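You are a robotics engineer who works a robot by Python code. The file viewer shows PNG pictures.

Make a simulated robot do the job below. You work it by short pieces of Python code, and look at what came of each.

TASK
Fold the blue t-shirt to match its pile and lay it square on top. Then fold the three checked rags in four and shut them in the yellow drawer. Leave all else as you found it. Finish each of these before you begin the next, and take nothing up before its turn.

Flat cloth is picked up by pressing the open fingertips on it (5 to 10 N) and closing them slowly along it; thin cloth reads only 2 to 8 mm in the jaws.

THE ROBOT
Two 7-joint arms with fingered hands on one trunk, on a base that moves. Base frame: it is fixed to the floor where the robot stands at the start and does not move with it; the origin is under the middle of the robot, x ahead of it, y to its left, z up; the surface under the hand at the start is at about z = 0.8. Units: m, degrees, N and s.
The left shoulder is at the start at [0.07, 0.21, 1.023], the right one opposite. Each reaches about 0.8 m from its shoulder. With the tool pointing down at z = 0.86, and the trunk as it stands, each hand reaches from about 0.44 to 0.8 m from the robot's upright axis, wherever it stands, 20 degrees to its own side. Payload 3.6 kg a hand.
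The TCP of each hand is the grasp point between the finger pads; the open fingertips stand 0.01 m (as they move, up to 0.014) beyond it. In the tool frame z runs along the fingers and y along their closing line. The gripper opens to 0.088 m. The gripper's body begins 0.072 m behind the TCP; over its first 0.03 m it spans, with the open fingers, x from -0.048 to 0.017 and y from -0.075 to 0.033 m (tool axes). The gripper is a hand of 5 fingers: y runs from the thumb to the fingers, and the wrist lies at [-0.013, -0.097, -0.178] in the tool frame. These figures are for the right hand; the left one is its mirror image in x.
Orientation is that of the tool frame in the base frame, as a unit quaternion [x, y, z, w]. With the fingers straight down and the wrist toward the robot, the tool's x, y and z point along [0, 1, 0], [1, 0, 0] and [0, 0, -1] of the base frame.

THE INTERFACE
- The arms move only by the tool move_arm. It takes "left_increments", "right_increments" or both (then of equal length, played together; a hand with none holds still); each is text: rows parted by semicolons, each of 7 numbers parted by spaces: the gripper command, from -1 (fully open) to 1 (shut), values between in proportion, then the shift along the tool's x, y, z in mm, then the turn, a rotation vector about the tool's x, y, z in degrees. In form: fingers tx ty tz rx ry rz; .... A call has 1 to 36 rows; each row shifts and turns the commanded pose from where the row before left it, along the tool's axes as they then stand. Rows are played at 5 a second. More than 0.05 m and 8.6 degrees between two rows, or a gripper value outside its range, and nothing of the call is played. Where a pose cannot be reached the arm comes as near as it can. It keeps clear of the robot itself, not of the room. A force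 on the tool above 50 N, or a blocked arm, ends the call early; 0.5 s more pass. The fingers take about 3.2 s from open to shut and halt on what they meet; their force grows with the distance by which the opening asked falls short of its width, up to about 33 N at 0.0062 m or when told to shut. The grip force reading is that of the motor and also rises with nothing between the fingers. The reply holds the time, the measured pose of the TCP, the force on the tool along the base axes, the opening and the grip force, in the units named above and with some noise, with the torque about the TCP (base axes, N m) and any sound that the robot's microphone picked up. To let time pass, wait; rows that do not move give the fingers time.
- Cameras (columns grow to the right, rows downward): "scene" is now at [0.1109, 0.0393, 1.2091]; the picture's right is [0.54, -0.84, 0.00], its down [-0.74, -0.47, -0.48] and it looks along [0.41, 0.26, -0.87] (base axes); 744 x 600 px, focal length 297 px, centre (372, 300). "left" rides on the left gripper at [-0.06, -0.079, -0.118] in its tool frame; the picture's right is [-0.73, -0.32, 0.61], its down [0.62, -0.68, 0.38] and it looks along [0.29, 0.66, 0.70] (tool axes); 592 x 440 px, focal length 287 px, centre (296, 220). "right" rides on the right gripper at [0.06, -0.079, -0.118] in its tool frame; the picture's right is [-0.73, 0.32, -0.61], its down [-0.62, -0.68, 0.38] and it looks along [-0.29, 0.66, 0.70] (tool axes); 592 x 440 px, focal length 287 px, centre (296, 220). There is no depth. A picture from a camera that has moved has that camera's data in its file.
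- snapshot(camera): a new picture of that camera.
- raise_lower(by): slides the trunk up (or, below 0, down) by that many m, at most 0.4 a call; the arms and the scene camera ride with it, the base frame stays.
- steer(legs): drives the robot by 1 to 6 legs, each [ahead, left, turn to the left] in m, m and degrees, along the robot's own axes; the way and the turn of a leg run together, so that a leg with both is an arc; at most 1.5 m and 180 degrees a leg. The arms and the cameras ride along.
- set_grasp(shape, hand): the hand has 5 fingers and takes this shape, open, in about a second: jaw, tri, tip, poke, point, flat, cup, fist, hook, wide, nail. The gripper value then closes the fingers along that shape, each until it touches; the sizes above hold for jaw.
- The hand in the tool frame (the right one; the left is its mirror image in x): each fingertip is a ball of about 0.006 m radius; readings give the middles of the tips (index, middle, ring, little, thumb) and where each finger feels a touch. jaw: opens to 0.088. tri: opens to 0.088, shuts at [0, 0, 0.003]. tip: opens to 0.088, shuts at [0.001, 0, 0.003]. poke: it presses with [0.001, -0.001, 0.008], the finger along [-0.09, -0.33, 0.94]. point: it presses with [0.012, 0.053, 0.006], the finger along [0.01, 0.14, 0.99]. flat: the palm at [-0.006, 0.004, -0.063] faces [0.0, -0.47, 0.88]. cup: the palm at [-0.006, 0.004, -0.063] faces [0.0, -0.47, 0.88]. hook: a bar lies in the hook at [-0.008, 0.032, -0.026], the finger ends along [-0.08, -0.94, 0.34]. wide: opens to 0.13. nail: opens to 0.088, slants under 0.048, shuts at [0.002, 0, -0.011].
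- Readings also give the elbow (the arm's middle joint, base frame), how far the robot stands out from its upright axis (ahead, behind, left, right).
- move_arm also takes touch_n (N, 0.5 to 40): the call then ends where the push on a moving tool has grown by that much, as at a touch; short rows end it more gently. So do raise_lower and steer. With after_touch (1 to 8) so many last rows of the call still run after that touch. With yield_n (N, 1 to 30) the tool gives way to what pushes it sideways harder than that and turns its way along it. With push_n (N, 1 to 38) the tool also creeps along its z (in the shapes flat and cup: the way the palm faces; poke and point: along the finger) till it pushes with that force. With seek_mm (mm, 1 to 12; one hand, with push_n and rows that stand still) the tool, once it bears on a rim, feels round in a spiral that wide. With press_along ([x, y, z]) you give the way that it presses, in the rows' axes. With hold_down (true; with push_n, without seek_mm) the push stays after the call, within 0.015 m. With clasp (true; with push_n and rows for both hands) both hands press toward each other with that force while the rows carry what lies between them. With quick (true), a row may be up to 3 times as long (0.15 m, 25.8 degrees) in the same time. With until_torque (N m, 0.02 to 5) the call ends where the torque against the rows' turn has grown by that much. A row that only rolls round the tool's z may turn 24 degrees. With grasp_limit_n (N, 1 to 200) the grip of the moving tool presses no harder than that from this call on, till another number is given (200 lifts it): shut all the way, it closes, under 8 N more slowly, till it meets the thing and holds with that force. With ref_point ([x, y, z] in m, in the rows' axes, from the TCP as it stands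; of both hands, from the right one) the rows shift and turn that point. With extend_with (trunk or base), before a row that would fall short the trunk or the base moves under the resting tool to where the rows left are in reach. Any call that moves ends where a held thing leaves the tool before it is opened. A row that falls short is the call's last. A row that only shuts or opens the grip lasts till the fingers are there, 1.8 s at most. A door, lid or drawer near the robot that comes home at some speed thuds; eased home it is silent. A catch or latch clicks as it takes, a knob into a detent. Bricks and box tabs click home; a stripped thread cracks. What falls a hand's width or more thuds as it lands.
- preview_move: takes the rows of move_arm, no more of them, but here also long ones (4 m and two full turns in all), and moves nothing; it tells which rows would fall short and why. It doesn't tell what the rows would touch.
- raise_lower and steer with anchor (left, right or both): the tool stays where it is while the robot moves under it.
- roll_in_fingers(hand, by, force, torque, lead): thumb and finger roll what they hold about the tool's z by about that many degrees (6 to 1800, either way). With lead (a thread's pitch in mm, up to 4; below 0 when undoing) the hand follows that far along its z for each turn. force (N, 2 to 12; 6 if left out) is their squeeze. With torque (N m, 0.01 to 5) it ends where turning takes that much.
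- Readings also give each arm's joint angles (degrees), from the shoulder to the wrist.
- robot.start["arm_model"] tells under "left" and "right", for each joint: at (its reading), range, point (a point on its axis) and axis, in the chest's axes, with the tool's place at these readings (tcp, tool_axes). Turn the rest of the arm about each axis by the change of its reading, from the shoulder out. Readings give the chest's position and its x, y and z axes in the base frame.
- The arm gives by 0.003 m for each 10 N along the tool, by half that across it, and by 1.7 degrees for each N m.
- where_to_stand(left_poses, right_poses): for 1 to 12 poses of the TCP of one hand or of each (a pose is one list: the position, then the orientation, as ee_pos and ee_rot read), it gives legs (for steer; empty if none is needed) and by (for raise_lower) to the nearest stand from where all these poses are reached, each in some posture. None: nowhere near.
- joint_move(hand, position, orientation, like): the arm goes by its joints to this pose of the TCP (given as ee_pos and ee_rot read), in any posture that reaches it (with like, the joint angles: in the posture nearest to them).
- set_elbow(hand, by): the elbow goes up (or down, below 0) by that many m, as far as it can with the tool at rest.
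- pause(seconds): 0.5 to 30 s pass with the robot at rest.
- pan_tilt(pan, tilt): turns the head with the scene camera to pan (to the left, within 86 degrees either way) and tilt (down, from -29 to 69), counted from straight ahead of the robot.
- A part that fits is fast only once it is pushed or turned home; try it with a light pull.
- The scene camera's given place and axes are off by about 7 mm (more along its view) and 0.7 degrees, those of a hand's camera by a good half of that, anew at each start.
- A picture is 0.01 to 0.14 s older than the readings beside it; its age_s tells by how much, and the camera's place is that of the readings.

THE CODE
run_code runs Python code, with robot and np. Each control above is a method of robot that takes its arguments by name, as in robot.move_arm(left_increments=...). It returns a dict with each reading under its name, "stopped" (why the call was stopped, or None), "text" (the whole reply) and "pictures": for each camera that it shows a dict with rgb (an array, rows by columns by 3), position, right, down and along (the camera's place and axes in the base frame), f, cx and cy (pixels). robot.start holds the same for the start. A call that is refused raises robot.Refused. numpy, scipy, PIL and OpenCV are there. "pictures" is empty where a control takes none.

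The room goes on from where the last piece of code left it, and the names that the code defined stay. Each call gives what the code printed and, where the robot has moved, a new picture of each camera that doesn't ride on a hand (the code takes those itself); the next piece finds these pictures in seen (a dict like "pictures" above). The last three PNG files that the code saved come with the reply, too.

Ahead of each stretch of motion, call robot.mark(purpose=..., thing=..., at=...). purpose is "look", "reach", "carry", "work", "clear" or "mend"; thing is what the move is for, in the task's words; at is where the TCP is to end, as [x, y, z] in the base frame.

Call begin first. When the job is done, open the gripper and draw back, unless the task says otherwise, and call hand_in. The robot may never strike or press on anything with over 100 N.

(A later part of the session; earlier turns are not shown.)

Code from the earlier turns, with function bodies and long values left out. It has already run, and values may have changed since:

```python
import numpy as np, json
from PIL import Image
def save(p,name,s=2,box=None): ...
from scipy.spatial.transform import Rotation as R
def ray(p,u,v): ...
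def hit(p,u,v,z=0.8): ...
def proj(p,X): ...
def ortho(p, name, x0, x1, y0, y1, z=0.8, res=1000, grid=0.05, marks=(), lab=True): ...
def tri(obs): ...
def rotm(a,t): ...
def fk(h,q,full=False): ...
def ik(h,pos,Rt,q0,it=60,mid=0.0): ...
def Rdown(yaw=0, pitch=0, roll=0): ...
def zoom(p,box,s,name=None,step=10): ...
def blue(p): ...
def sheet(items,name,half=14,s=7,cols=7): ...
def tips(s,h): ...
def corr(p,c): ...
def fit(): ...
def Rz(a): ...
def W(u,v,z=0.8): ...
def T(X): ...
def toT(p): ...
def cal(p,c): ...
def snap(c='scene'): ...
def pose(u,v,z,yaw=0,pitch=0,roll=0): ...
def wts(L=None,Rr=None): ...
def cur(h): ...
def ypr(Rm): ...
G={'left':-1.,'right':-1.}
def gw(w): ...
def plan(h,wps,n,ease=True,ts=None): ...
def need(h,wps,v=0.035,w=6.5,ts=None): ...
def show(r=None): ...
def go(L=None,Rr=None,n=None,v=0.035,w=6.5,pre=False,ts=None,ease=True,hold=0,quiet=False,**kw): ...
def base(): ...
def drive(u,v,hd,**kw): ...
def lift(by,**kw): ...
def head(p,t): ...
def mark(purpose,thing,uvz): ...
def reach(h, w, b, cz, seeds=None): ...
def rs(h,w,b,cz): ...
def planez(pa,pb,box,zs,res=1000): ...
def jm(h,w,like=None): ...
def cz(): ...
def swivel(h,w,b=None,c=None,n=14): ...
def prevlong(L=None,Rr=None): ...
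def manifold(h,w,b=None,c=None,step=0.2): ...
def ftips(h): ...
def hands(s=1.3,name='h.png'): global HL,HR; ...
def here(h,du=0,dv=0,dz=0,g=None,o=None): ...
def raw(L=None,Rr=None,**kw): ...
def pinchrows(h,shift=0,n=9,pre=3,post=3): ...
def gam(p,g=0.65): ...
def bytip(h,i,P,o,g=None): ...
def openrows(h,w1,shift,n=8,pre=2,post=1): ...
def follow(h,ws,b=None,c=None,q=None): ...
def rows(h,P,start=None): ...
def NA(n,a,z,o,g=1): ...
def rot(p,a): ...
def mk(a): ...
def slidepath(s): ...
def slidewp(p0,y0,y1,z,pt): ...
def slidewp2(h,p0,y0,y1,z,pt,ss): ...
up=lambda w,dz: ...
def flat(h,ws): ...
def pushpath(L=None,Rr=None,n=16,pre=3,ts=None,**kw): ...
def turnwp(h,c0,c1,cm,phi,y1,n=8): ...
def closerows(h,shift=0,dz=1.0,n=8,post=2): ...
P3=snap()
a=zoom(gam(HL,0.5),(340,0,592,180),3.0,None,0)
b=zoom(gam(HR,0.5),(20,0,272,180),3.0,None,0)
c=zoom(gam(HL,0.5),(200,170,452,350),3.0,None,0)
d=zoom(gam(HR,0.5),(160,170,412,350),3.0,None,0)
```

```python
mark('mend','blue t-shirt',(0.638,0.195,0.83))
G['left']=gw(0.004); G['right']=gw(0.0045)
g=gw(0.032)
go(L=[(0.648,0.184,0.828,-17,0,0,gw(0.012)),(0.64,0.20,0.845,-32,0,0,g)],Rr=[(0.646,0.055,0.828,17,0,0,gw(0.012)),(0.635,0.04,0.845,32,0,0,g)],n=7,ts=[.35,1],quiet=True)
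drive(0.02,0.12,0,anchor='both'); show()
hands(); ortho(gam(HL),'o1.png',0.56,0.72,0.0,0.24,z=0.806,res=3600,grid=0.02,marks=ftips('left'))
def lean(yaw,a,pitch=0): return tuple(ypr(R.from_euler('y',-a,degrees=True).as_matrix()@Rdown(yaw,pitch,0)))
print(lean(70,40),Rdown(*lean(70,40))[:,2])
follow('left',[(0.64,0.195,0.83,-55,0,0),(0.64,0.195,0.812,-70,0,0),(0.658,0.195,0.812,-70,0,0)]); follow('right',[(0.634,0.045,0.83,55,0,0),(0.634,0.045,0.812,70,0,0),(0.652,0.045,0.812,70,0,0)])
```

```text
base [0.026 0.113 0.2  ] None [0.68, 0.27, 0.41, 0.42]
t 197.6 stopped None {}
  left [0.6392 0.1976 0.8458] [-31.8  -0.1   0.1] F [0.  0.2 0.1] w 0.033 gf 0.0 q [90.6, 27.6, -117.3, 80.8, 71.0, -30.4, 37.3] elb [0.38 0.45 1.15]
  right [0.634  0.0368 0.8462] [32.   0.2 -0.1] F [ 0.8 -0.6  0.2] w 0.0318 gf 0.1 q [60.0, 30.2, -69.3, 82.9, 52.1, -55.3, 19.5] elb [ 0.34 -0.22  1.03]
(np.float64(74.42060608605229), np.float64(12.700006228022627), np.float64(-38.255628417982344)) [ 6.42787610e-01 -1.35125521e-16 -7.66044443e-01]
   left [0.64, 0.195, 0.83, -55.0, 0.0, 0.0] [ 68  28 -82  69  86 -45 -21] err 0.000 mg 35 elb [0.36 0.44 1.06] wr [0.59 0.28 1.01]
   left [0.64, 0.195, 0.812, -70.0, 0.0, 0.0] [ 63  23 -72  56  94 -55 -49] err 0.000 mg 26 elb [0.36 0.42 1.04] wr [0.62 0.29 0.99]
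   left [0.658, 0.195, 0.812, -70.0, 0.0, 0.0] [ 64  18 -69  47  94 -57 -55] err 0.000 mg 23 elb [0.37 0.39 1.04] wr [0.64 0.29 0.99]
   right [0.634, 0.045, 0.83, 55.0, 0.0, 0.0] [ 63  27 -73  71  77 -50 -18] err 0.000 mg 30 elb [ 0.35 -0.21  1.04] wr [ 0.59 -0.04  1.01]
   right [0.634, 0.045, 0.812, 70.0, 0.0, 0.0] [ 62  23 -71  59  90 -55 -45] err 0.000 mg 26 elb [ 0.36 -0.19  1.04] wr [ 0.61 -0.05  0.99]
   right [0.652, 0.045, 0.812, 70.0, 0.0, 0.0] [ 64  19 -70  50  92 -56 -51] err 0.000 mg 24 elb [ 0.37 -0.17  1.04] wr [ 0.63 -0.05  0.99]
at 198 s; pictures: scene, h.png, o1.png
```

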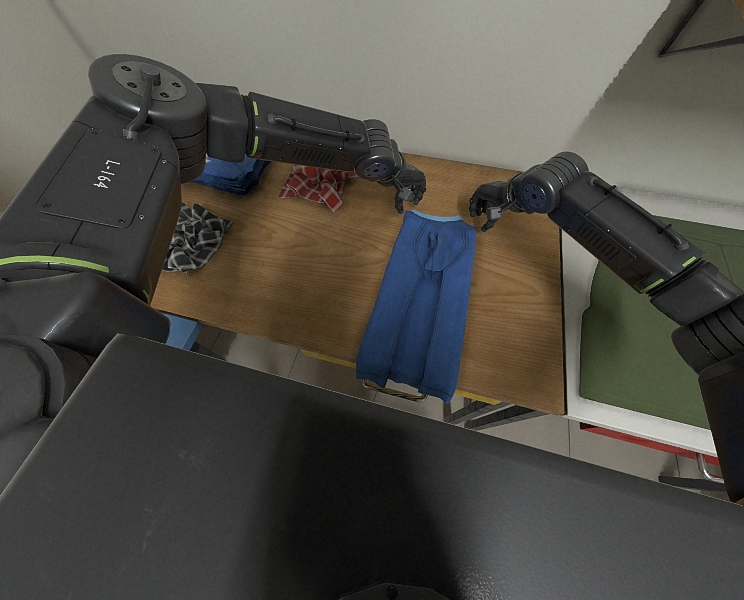

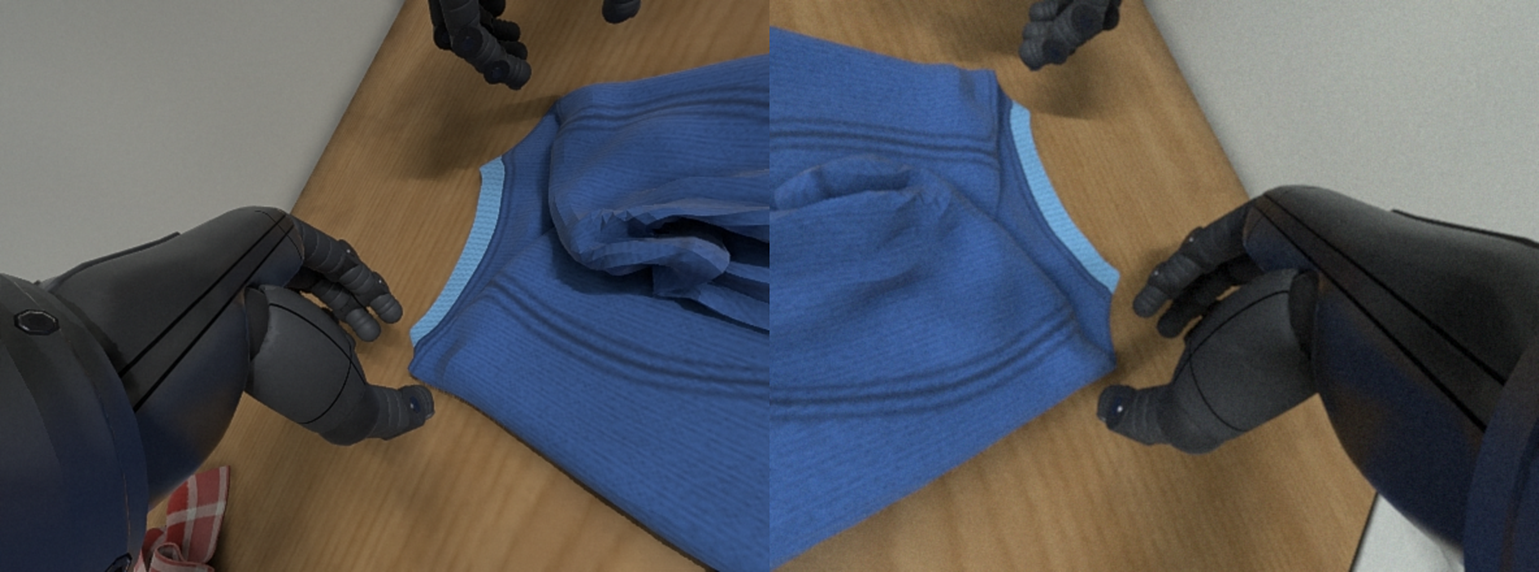

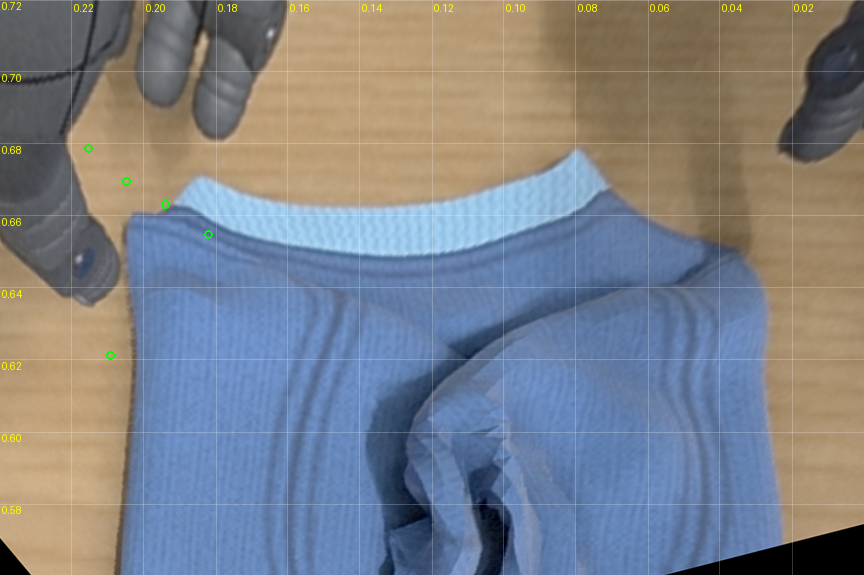

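```python
mark('reach','blue t-shirt',(0.637,0.189,0.812))
Lw=[(0.638,0.191,0.835,-80,4,0,G['left']),(0.637,0.189,0.8115,-85,5,0,G['left'])]; Rw=[(0.629,0.045,0.835,80,4,0,G['right']),(0.628,0.047,0.8115,85,5,0,G['right'])]
r=go(L=Lw,Rr=Rw,n=14,ts=[.7,1],pre=True)
if 'every row' in r['text']:
    go(L=Lw,Rr=Rw,n=14,ts=[.7,1]); print(np.round(ftips('left'),4)); print(np.round(ftips('right'),4)); hands(name='h0.png')
    raw(L=closerows('left',13,0,n=8),Rr=closerows('right',13,0,n=8))
    hands()
```

```text
14 rows: every row is in reach
left fingertips at the last pose, as now bent (base frame): [[0.593, 0.281, 0.81], [0.607, 0.285, 0.81], [0.62, 0.289, 0.813], [0.633, 0.291, 0.823], [0.586, 0.324, 0.807]]
right fingertips at the last pose, as now bent (base frame): [[0.602, 0.184, 0.81], [0.617, 0.185, 0.81], [0.63, 0.186, 0.813], [0.643, 0.189, 0.824], [0.611, 0.141, 0.808]]
t 200.9 stopped None {'left_touch': [None, None, None, None, [-0.0027, -0.0248, 0.0102]], 'right_touch': [None, None, None, None, [0.0028, -0.0248, 0.0097]]}
  left [0.637  0.1885 0.8119] [-85.1   4.8  -0.1] F [0.4 0.9 2.8] w 0.0327 gf 0.1 q [70.1, 19.0, -86.0, 44.7, 120.7, -58.0, -76.5] elb [0.37 0.4  1.06]
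  right [0.6286 0.0475 0.8121] [85.   4.9 -0.1] F [ 1.1 -1.   2.7] w 0.0321 gf 0.2 q [59.9, 19.2, -61.7, 50.8, 96.3, -65.3, -69.5] elb [ 0.36 -0.17  1.03]
[[0.634  0.1665 0.8106]
 [0.6485 0.167  0.8099]
 [0.6609 0.1687 0.8138]
 [0.6748 0.1685 0.8235]
 [0.6357 0.2097 0.8085]]
[[0.625  0.0703 0.8109]
 [0.6407 0.0693 0.8105]
 [0.6534 0.0669 0.8141]
 [0.6669 0.0671 0.8241]
 [0.6265 0.0258 0.808 ]]
t 203.7 stopped None {}
  left [0.6382 0.1761 0.8127] [-85.1   5.   -0.1] F [-0.1  0.8  2.7] w 0.0036 gf 33.1 q [71.4, 17.3, -89.1, 43.6, 123.6, -56.8, -76.6] elb [0.38 0.39 1.07]
  right [0.6297 0.0601 0.8128] [84.9  4.9 -0.1] F [ 1.1 -1.5  2.7] w 0.0039 gf 33.6 q [60.2, 17.5, -61.9, 49.8, 95.7, -64.8, -68.9] elb [ 0.36 -0.16  1.03]
at 204 s; pictures: scene, h0.png, h.png
```

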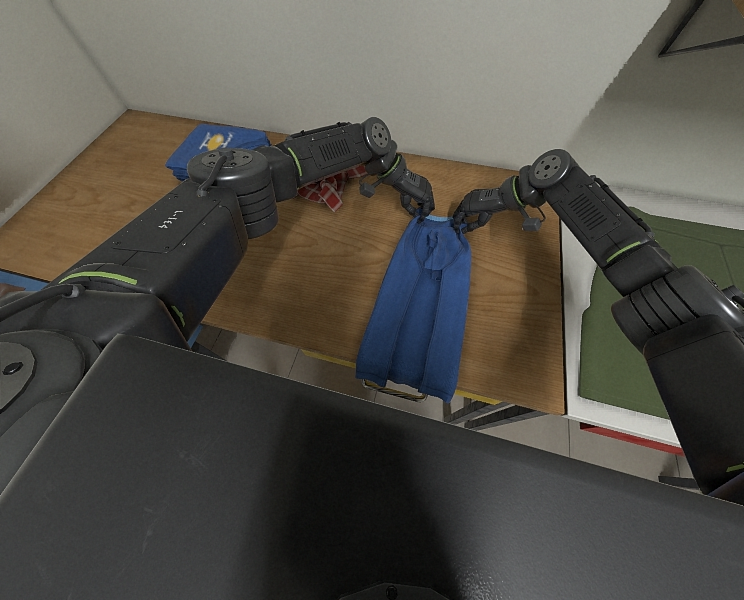

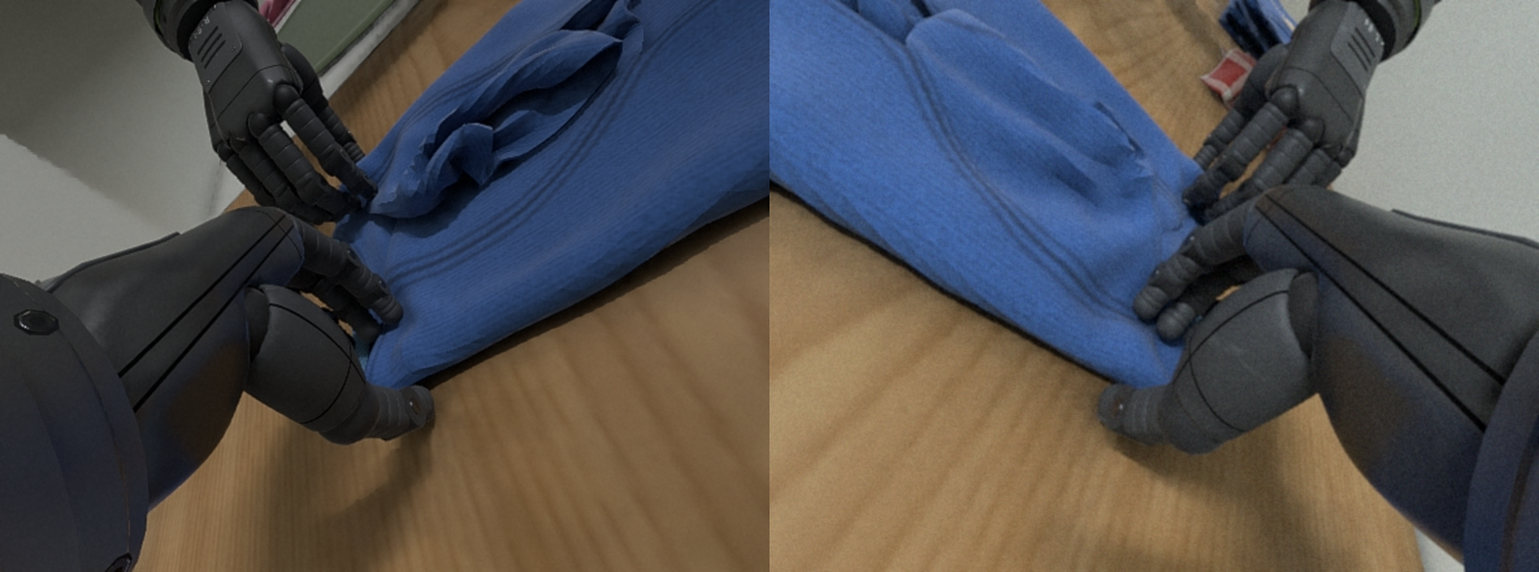

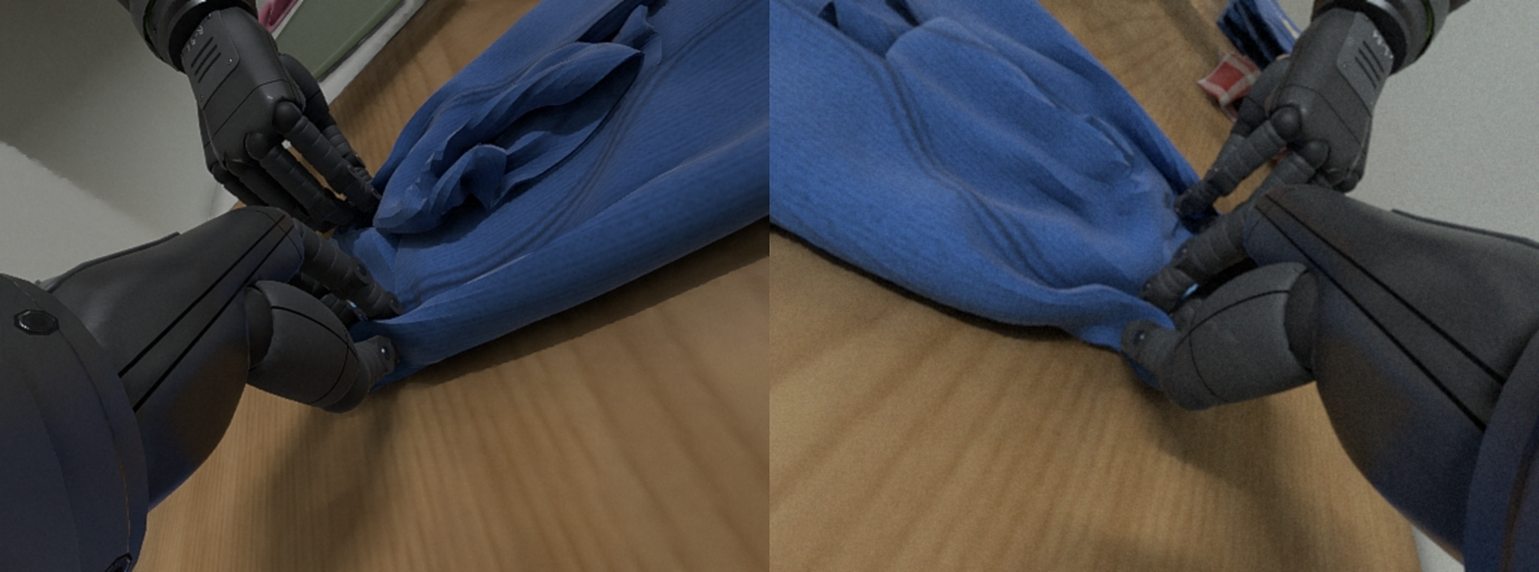

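```python
def arcw(side,pts):
    sg=1 if side=='left' else -1; out=[]
    for u,z,yw,a,dv in pts:
        out.append((u+(0.004 if sg>0 else -0.004),0.1195+sg*dv,z,*lean(-sg*yw,a),1))
    return out
A1=[(0.657,0.817,85,2,0.066),(0.640,0.862,82,6,0.070),(0.59,0.925,78,14,0.071),(0.53,0.968,74,22,0.071),(0.475,0.985,70,28,0.071)]
A2=[(0.40,0.964,68,34,0.071),(0.34,0.917,66,38,0.071),(0.308,0.870,65,40,0.071),(0.295,0.842,65,40,0.071)]
prevlong(L=arcw('left',A1),Rr=arcw('right',A1))
follow('left',arcw('left',A1)); 
q=ik('left',np.array([0.479-0.026,0.19-0.113,0.985-1.164]),Rdown(*lean(-70,28)),[60,40,-70,110,90,-50,-20])[0]
follow('left',arcw('left',A1[-1:]+A2),b=(-0.17,0.12,0),q=q)
```

```text
every row is in reach
   left [0.661, 0.186, 0.817, -85.003, 0.174, 1.992] [ 68  10 -71  31 103 -65 -78] err 0.000 mg 15 elb [0.38 0.35 1.06] wr [0.66 0.28 0.99]
   left [0.644, 0.19, 0.862, -82.043, 0.834, 5.942] [ 69  24 -74  60  98 -59 -59] err 0.000 mg 22 elb [0.37 0.42 1.07] wr [0.62 0.29 1.04]
   left [0.594, 0.19, 0.925, -78.347, 2.883, 13.706] [ 72  39 -77  92  86 -51 -35] err 0.000 mg 29 elb [0.34 0.5  1.09] wr [0.54 0.29 1.1 ]
   left [0.534, 0.19, 0.968, -75.111, 5.927, 21.225] [ 73  50 -77 116  68 -49 -12] err 0.000 mg 27 elb [0.3  0.54 1.11] wr [0.45 0.29 1.13]
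   left [0.479, 0.19, 0.985, -72.184, 9.24, 26.549] [ 72  56 -77 134  50 -51   7] err 0.000 mg 10 elb [0.28 0.56 1.11] wr [0.38 0.29 1.13]
   left [0.479, 0.19, 0.985, -72.184, 9.24, 26.549] [ 75  35 -73  85  75 -44 -31] err 0.000 mg 36 elb [0.16 0.48 1.1 ] wr [0.38 0.29 1.13]
   left [0.404, 0.19, 0.964, -71.482, 12.092, 32.022] [ 66  45 -72 109  50 -42  -8] err 0.000 mg 34 elb [0.12 0.53 1.08] wr [0.28 0.29 1.1 ]
   left [0.344, 0.19, 0.917, -70.667, 14.502, 35.517] [ 50  49 -69 122  25 -43   4] err 0.000 mg 22 elb [0.08 0.54 1.03] wr [0.21 0.28 1.04]
   left [0.312, 0.19, 0.87, -70.343, 15.763, 37.252] [ 36  49 -66 124  10 -40   8] err 0.000 mg 19 elb [0.04 0.54 0.99] wr [0.17 0.28 0.99]
   left [0.299, 0.19, 0.842, -70.343, 15.763, 37.252] [ 29  48 -64 123   5 -38   8] err 0.000 mg 21 elb [0.02 0.54 0.98] wr [0.16 0.28 0.96]
at 204 s; pictures: scene
```

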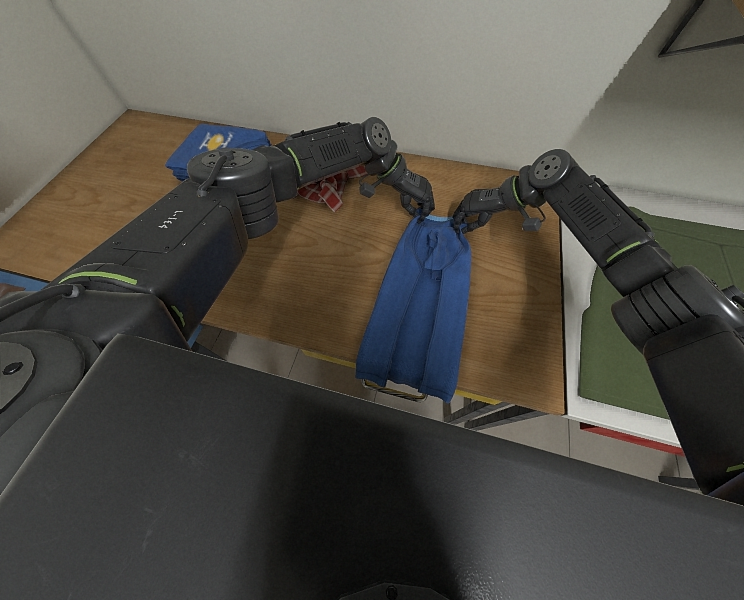

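```python
mark('work','blue t-shirt',(0.295,0.19,0.842))
go(L=arcw('left',A1[:1]),Rr=arcw('right',A1[:1]),n=4,quiet=True)
go(L=arcw('left',A1[1:]),Rr=arcw('right',A1[1:]),v=0.028)
hands(); P3=snap(); zoom(gam(P3),(320,170,530,420),4.5,'z1.png',0)
```

```text
t 208.8 stopped None {}
  left [0.4784 0.1913 0.985 ] [-72.3   9.2  26.5] F [ 0.2 -0.6  0.8] w 0.0015 gf 33.2 q [94.6, 55.5, -101.9, 134.3, 46.0, -42.2, 19.8] elb [0.29 0.56 1.17]
  right [0.4696 0.049  0.9846] [ 71.9   9.  -26.5] F [1.7 0.1 0.3] w 0.003 gf 33.6 q [59.8, 51.9, -64.1, 136.2, 47.8, -60.4, 4.4] elb [ 0.28 -0.32  1.07]
at 209 s; pictures: scene, h.png, z1.png
```

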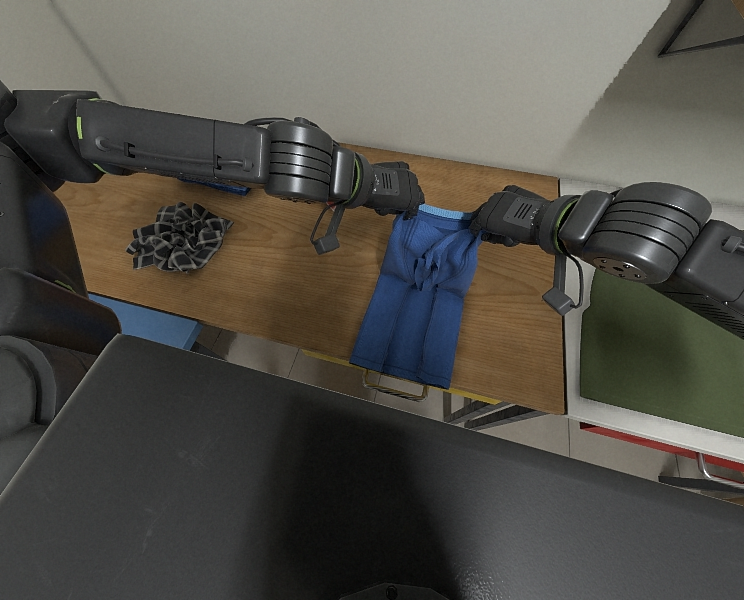

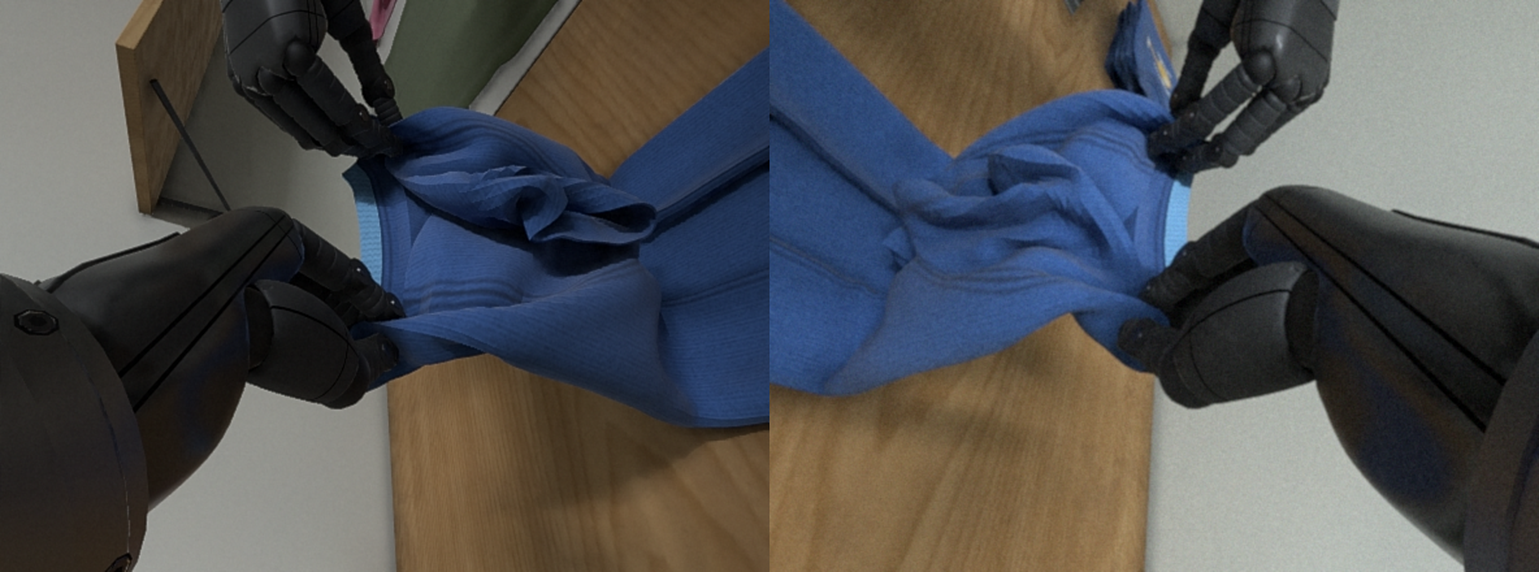

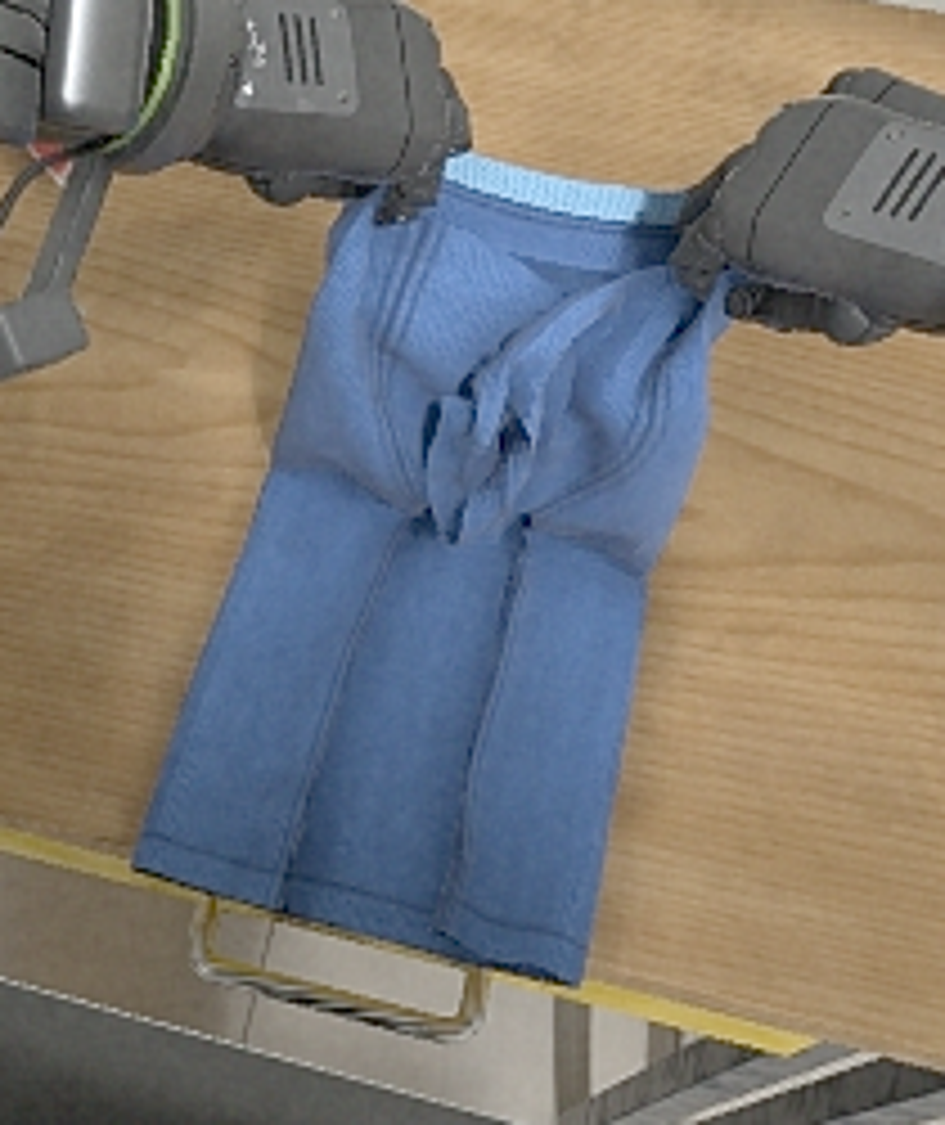

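```python
ortho(gam(P3),'o0.png',0.2,0.56,-0.05,0.3,z=0.804,res=2400,grid=0.02)
drive(-0.17,0.12,0,anchor='both'); show()
P3=snap(); ortho(gam(P3),'o1.png',0.2,0.56,-0.05,0.3,z=0.804,res=2400,grid=0.02)
```

```text
base [-0.169  0.123 -0.4  ] None [0.69, 0.27, 0.44, 0.44]
t 213.4 stopped None {}
  left [0.4849 0.1862 0.9843] [-72.9   9.2  26.4] F [-0.2 -0.6  0.8] w 0.0015 gf 33.1 q [95.2, 34.9, -103.4, 85.1, 89.1, -27.6, -26.3] elb [0.17 0.48 1.18]
  right [0.4748 0.0442 0.9845] [ 71.5   9.2 -26.5] F [1.4 0.  0.4] w 0.003 gf 32.7 q [69.9, 34.8, -65.6, 88.2, 69.8, -49.0, -30.1] elb [ 0.15 -0.24  1.08]
at 214 s; pictures: scene, o0.png, o1.png
```

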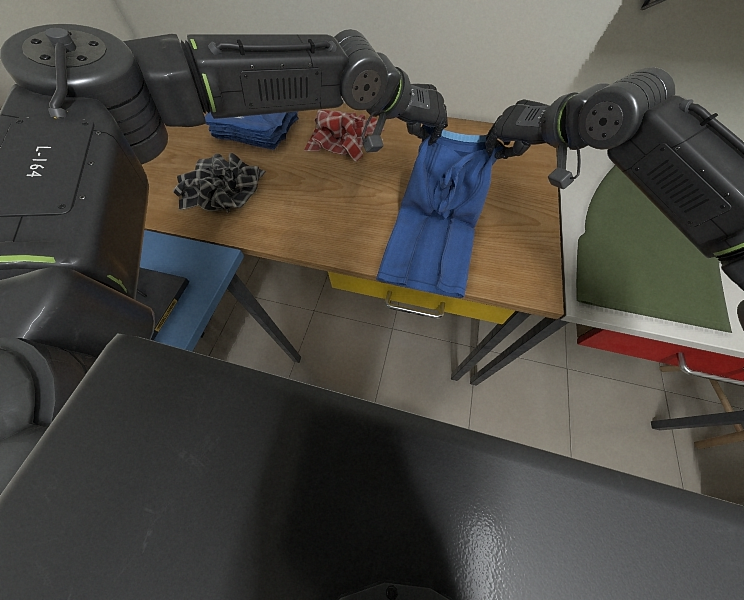

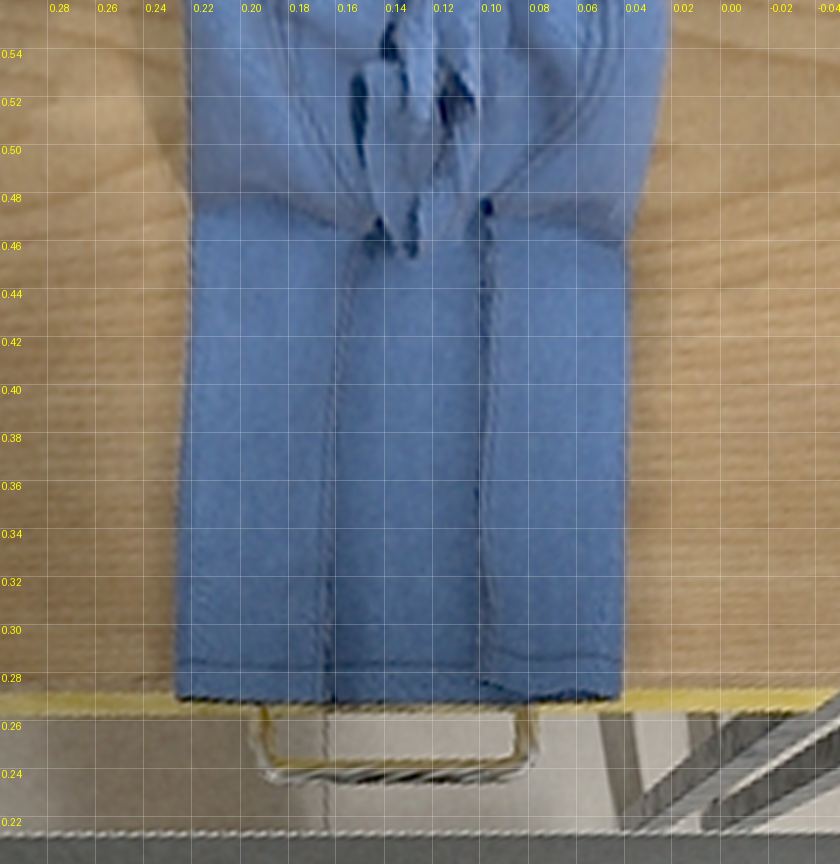

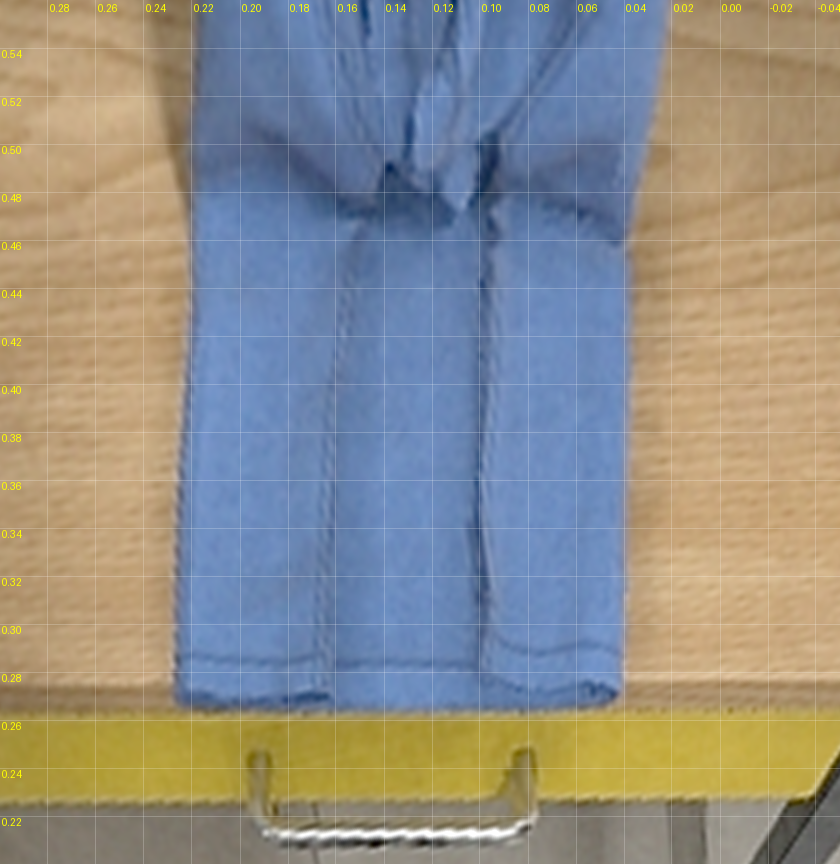

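```python
def arcw2(side,pts):
    sg=1 if side=='left' else -1
    return [(u+(0.003 if sg>0 else -0.003)*k,vc+sg*0.072,z,*lean(-sg*yw,a),1) for u,z,yw,a,vc,k in pts]
A2=[(0.42,0.968,68,34,0.123,1),(0.362,0.925,66,38,0.129,0.5),(0.325,0.875,65,40,0.132,-0.5),(0.309,0.840,65,40,0.133,-1)]
r=go(L=arcw2('left',A2),Rr=arcw2('right',A2),v=0.024,pre=True)
if 'every row' in r['text']:
    go(L=arcw2('left',A2),Rr=arcw2('right',A2),v=0.024)
    hands(); P3=snap(); ortho(gam(P3),'o1.png',0.2,0.56,-0.05,0.3,z=0.815,res=2400,grid=0.02,marks=mk(0))
```

```text
14 rows: every row is in reach
left fingertips at the last pose, as now bent (base frame): [[0.266, 0.248, 0.836], [0.277, 0.252, 0.844], [0.279, 0.267, 0.854], [0.28, 0.273, 0.87], [0.265, 0.256, 0.844]]
right fingertips at the last pose, as now bent (base frame): [[0.297, 0.133, 0.837], [0.303, 0.122, 0.843], [0.313, 0.113, 0.854], [0.316, 0.11, 0.869], [0.29, 0.122, 0.839]]
t 216.9 stopped None {}
  left [0.3052 0.2044 0.8396] [-70.5  15.6  37.1] F [ 0.6 -0.7  2.3] w 0.0015 gf 33.5 q [51.8, 53.5, -89.7, 123.1, -7.7, -37.0, 33.4] elb [0.07 0.56 1.04]
  right [0.3117 0.0614 0.8401] [ 70.4  15.8 -37.4] F [2.2 0.3 1.5] w 0.003 gf 32.8 q [29.7, 44.7, -62.9, 120.8, 6.0, -38.7, 5.0] elb [ 0.03 -0.29  0.96]
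at 217 s; pictures: scene, h.png, o1.png
```

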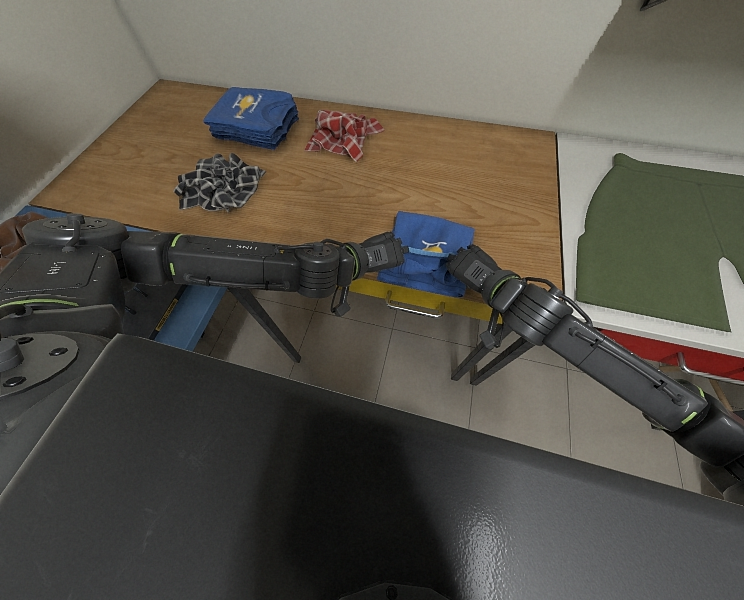

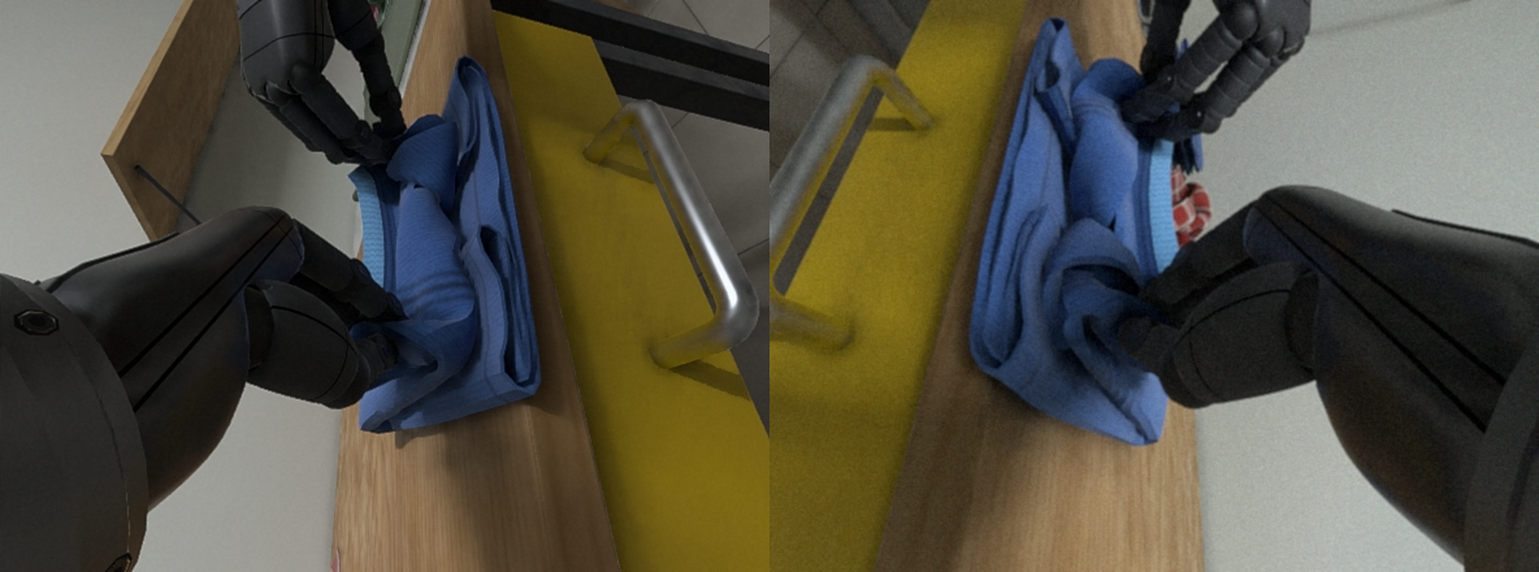

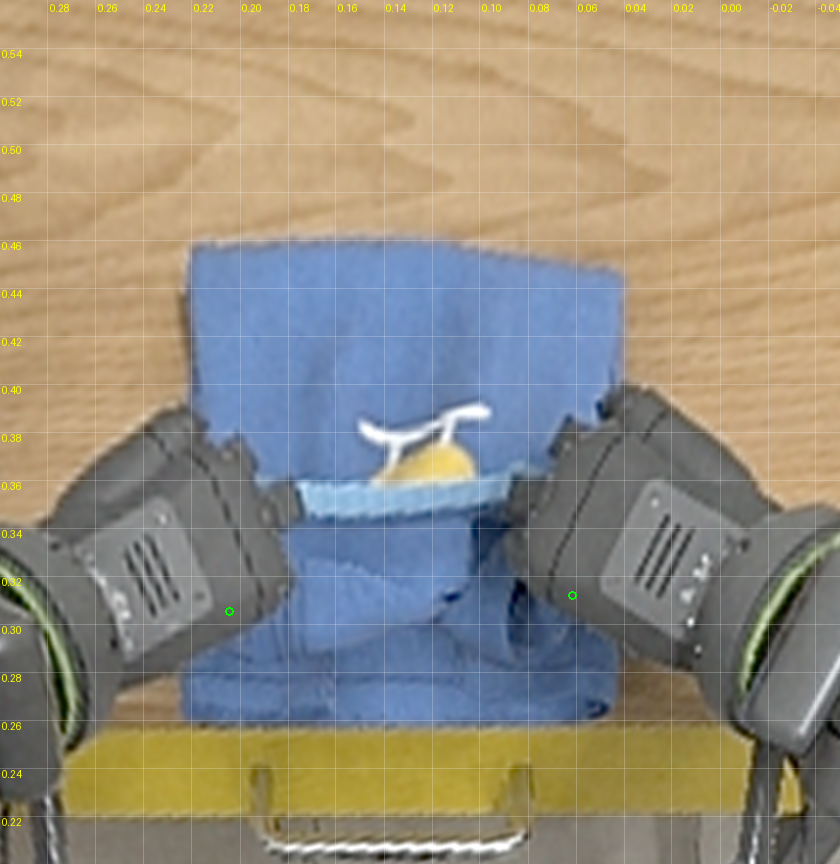

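```python
mark('mend','blue t-shirt',(0.54,0.205,0.955))
B1=[(0.345,0.90,65,45,0.133,0),(0.41,0.965,63,50,0.133,0.5),(0.49,0.982,62,55,0.133,1),(0.545,0.958,62,55,0.133,1)]
follow('left',arcw2('left',B1)); follow('right',arcw2('right',B1))
r=go(L=arcw2('left',B1),Rr=arcw2('right',B1),v=0.03,pre=True)
if 'every row' in r['text']:
    go(L=arcw2('left',B1),Rr=arcw2('right',B1),v=0.03)
    hands(); P3=snap(); ortho(gam(P3),'o1.png',0.2,0.62,-0.05,0.3,z=0.804,res=2200,grid=0.02,marks=mk(0))
```

```text
left [0.345, 0.205, 0.9, -71.751, 17.388, 42.186] [ 53  53 -79 122   4 -36  21] err 0.000 mg 21 elb [0.07 0.56 1.04] wr [0.2 0.3 1. ]
   left [0.412, 0.205, 0.965, -71.866, 20.351, 46.718] [ 59  49 -73 115  15 -34  13] err 0.000 mg 29 elb [0.1  0.54 1.06] wr [0.25 0.3  1.05]
   left [0.493, 0.205, 0.982, -73.04, 22.617, 51.584] [ 62  41 -71  96  19 -24   4] err 0.000 mg 47 elb [0.13 0.51 1.06] wr [0.33 0.3  1.06]
   left [0.548, 0.205, 0.958, -73.04, 22.617, 51.584] [ 65  33 -74  78  26 -14  -3] err 0.000 mg 56 elb [0.15 0.47 1.06] wr [0.38 0.3  1.03]
   right [0.345, 0.061, 0.9, 71.751, 17.388, -42.186] [ 37  44 -61 121  12 -41   1] err 0.000 mg 22 elb [ 0.05 -0.28  0.98] wr [ 0.2  -0.03  1.  ]
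   right [0.408, 0.061, 0.965, 71.866, 20.351, -46.718] [ 47  40 -59 114  19 -40  -2] err 0.000 mg 30 elb [ 0.09 -0.27  1.01] wr [ 0.25 -0.03  1.05]
   right [0.487, 0.061, 0.982, 73.04, 22.617, -51.584] [ 54  34 -60  97  23 -30  -9] err 0.000 mg 47 elb [ 0.12 -0.24  1.02] wr [ 0.32 -0.03  1.06]
   right [0.542, 0.061, 0.958, 73.04, 22.617, -51.584] [ 59  28 -64  78  31 -19 -16] err 0.000 mg 50 elb [ 0.15 -0.21  1.03] wr [ 0.38 -0.03  1.03]
14 rows: every row is in reach
left fingertips at the last pose, as now bent (base frame): [[0.505, 0.293, 0.957], [0.513, 0.299, 0.967], [0.512, 0.314, 0.977], [0.508, 0.319, 0.993], [0.501, 0.302, 0.964]]
right fingertips at the last pose, as now bent (base frame): [[0.525, 0.175, 0.957], [0.529, 0.164, 0.963], [0.536, 0.153, 0.975], [0.535, 0.149, 0.99], [0.517, 0.164, 0.956]]
t 220.4 stopped None {}
  left [0.5477 0.206  0.9601] [-73.1  22.8  51.5] F [ 0.2 -0.6  2.1] w 0.0015 gf 33.0 q [72.6, 35.6, -86.4, 80.8, 6.1, -13.5, 25.5] elb [0.16 0.49 1.09]
  right [0.5428 0.0616 0.9585] [ 73.3  22.4 -51.5] F [2.3 0.4 0.5] w 0.003 gf 33.2 q [60.9, 29.6, -67.8, 80.4, 27.3, -19.0, -10.2] elb [ 0.15 -0.22  1.04]
at 221 s; pictures: scene, h.png, o1.png
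```

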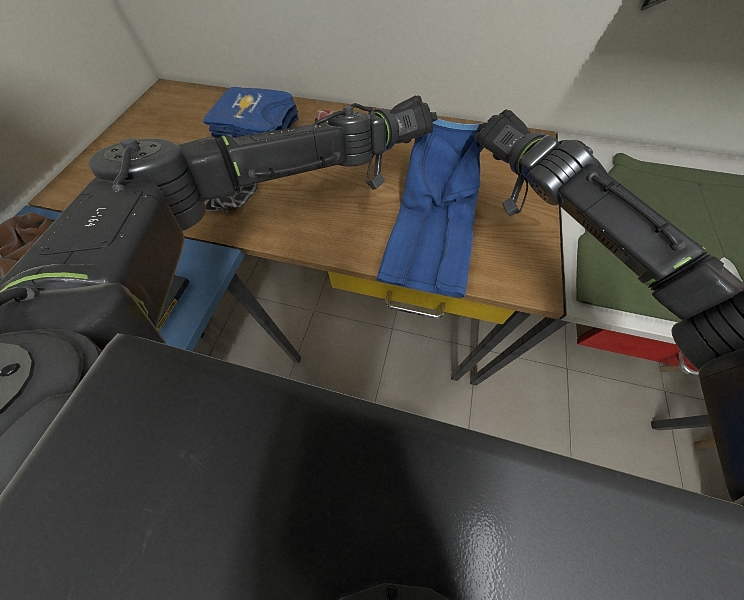

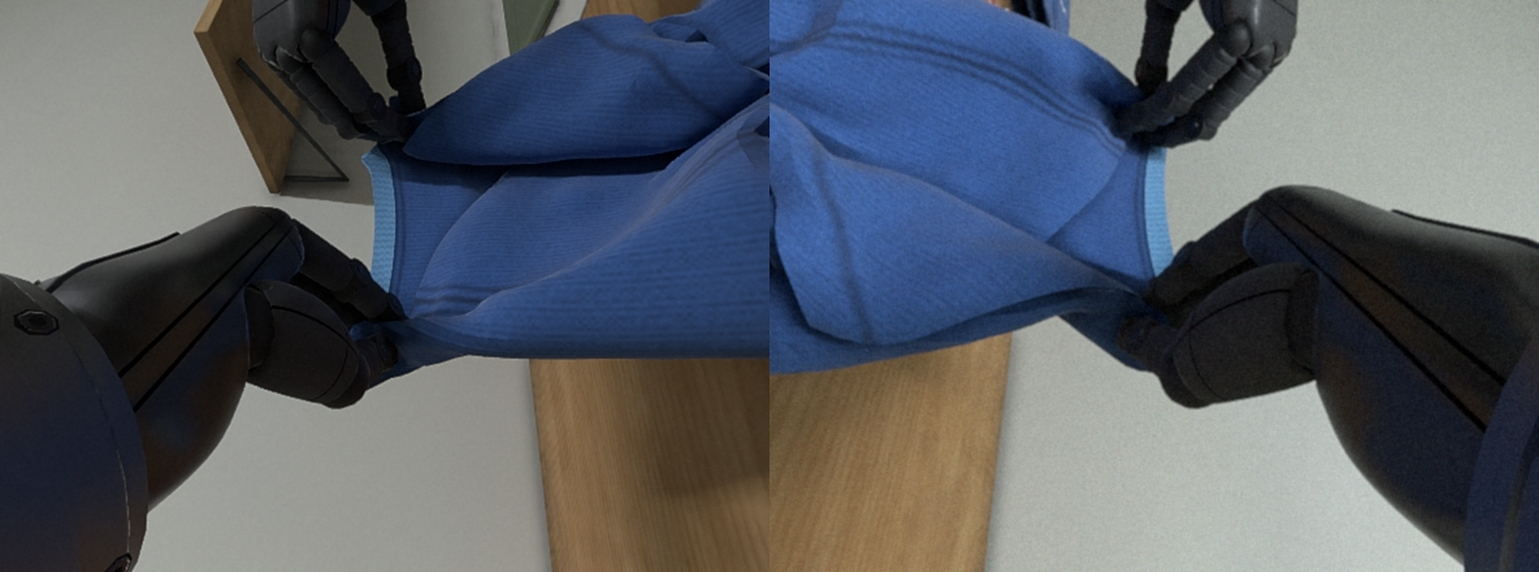

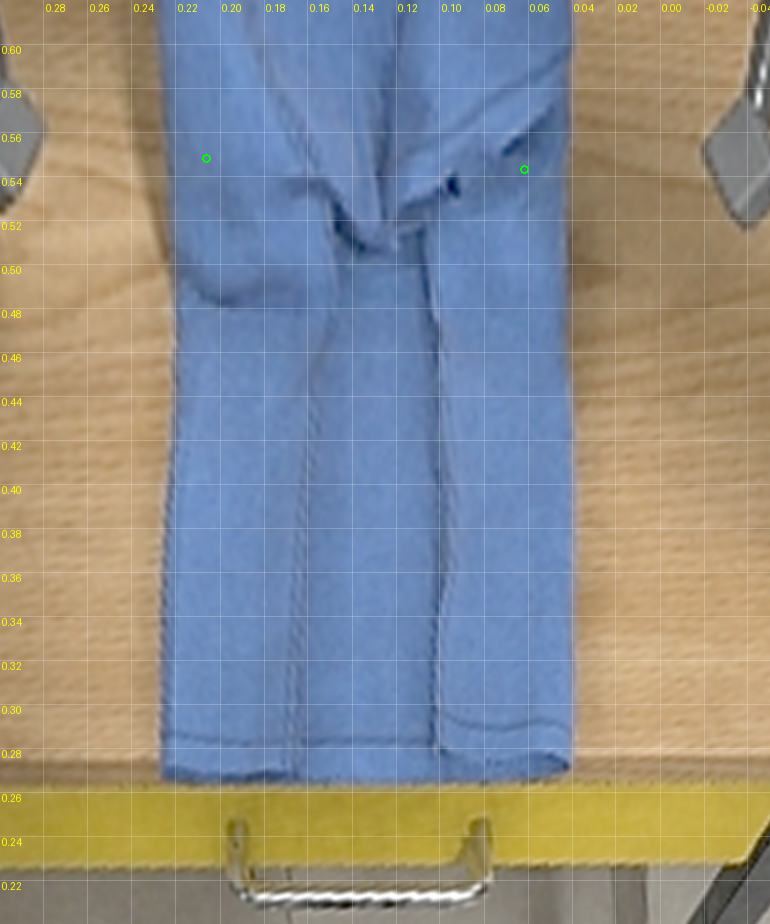

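```python
mark('work','blue t-shirt',(0.33,0.205,0.845))
B2=[(0.49,0.963,62,60,0.133,1),(0.43,0.946,60,65,0.133,0.5),(0.383,0.908,58,69,0.133,0),(0.356,0.868,58,70,0.133,0)]
follow('left',arcw2('left',B2)); follow('right',arcw2('right',B2))
r=go(L=arcw2('left',B2),Rr=arcw2('right',B2),v=0.024,pre=True)
if 'every row' in r['text']:
    go(L=arcw2('left',B2),Rr=arcw2('right',B2),v=0.024)
    hands(); P3=snap(); ortho(gam(P3),'o1.png',0.2,0.56,-0.05,0.3,z=0.815,res=2400,grid=0.02,marks=mk(0))
```

```text
left [0.493, 0.205, 0.963, -75.112, 23.99, 56.82] [ 59  41 -73  95  -3 -20  21] err 0.000 mg 48 elb [0.12 0.51 1.04] wr [0.32 0.3  1.02]
   left [0.432, 0.205, 0.946, -76.288, 26.946, 61.7] [ 40  43 -60 108 -19 -25  23] err 0.000 mg 35 elb [0.07 0.52 0.99] wr [0.25 0.3  0.99]
   left [0.383, 0.205, 0.908, -77.378, 29.651, 65.646] [ 20  40 -48 112 -41 -21  28] err 0.000 mg 31 elb [0.   0.51 0.94] wr [0.2  0.29 0.93]
   left [0.356, 0.205, 0.868, -77.936, 29.865, 66.772] [  6  34 -39 110 -56 -13  33] err 0.000 mg 33 elb [-0.05  0.49  0.9 ] wr [0.17 0.29 0.89]
   right [0.487, 0.061, 0.963, 75.112, 23.99, -56.82] [ 48  32 -57  95  12 -25  -7] err 0.000 mg 48 elb [ 0.11 -0.23  0.99] wr [ 0.32 -0.03  1.02]
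   right [0.428, 0.061, 0.946, 76.288, 26.946, -61.7] [ 31  33 -47 108  -4 -25  -4] err 0.000 mg 36 elb [ 0.05 -0.24  0.94] wr [ 0.25 -0.03  0.99]
   right [0.383, 0.061, 0.908, 77.378, 29.651, -65.646] [ 14  29 -39 111 -21 -18  -1] err 0.000 mg 33 elb [-0.02 -0.22  0.9 ] wr [ 0.2  -0.03  0.93]
   right [0.356, 0.061, 0.868, 77.936, 29.865, -66.772] [  4  24 -34 109 -30 -10  -1] err 0.000 mg 34 elb [-0.06 -0.2   0.88] wr [ 0.17 -0.03  0.89]
13 rows: every row is in reach
left fingertips at the last pose, as now bent (base frame): [[0.318, 0.257, 0.864], [0.323, 0.262, 0.877], [0.319, 0.276, 0.887], [0.311, 0.283, 0.9], [0.313, 0.264, 0.872]]
right fingertips at the last pose, as now bent (base frame): [[0.341, 0.142, 0.868], [0.344, 0.129, 0.873], [0.347, 0.117, 0.886], [0.343, 0.111, 0.9], [0.334, 0.131, 0.864]]
t 223.8 stopped None {}
  left [0.3564 0.2042 0.8659] [-77.7  30.1  66.8] F [0.5 0.  3. ] w 0.0015 gf 32.7 q [15.5, 40.7, -53.2, 110.8, -66.2, -23.8, 50.1] elb [-0.01  0.51  0.93]
  right [0.3557 0.0614 0.8664] [ 77.6  30.1 -66.5] F [ 3.4 -0.1  0.2] w 0.003 gf 32.7 q [2.1, 23.6, -33.1, 109.8, -27.3, -9.0, -4.8] elb [-0.07 -0.2   0.88]
at 225 s; pictures: scene, h.png, o1.png
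```

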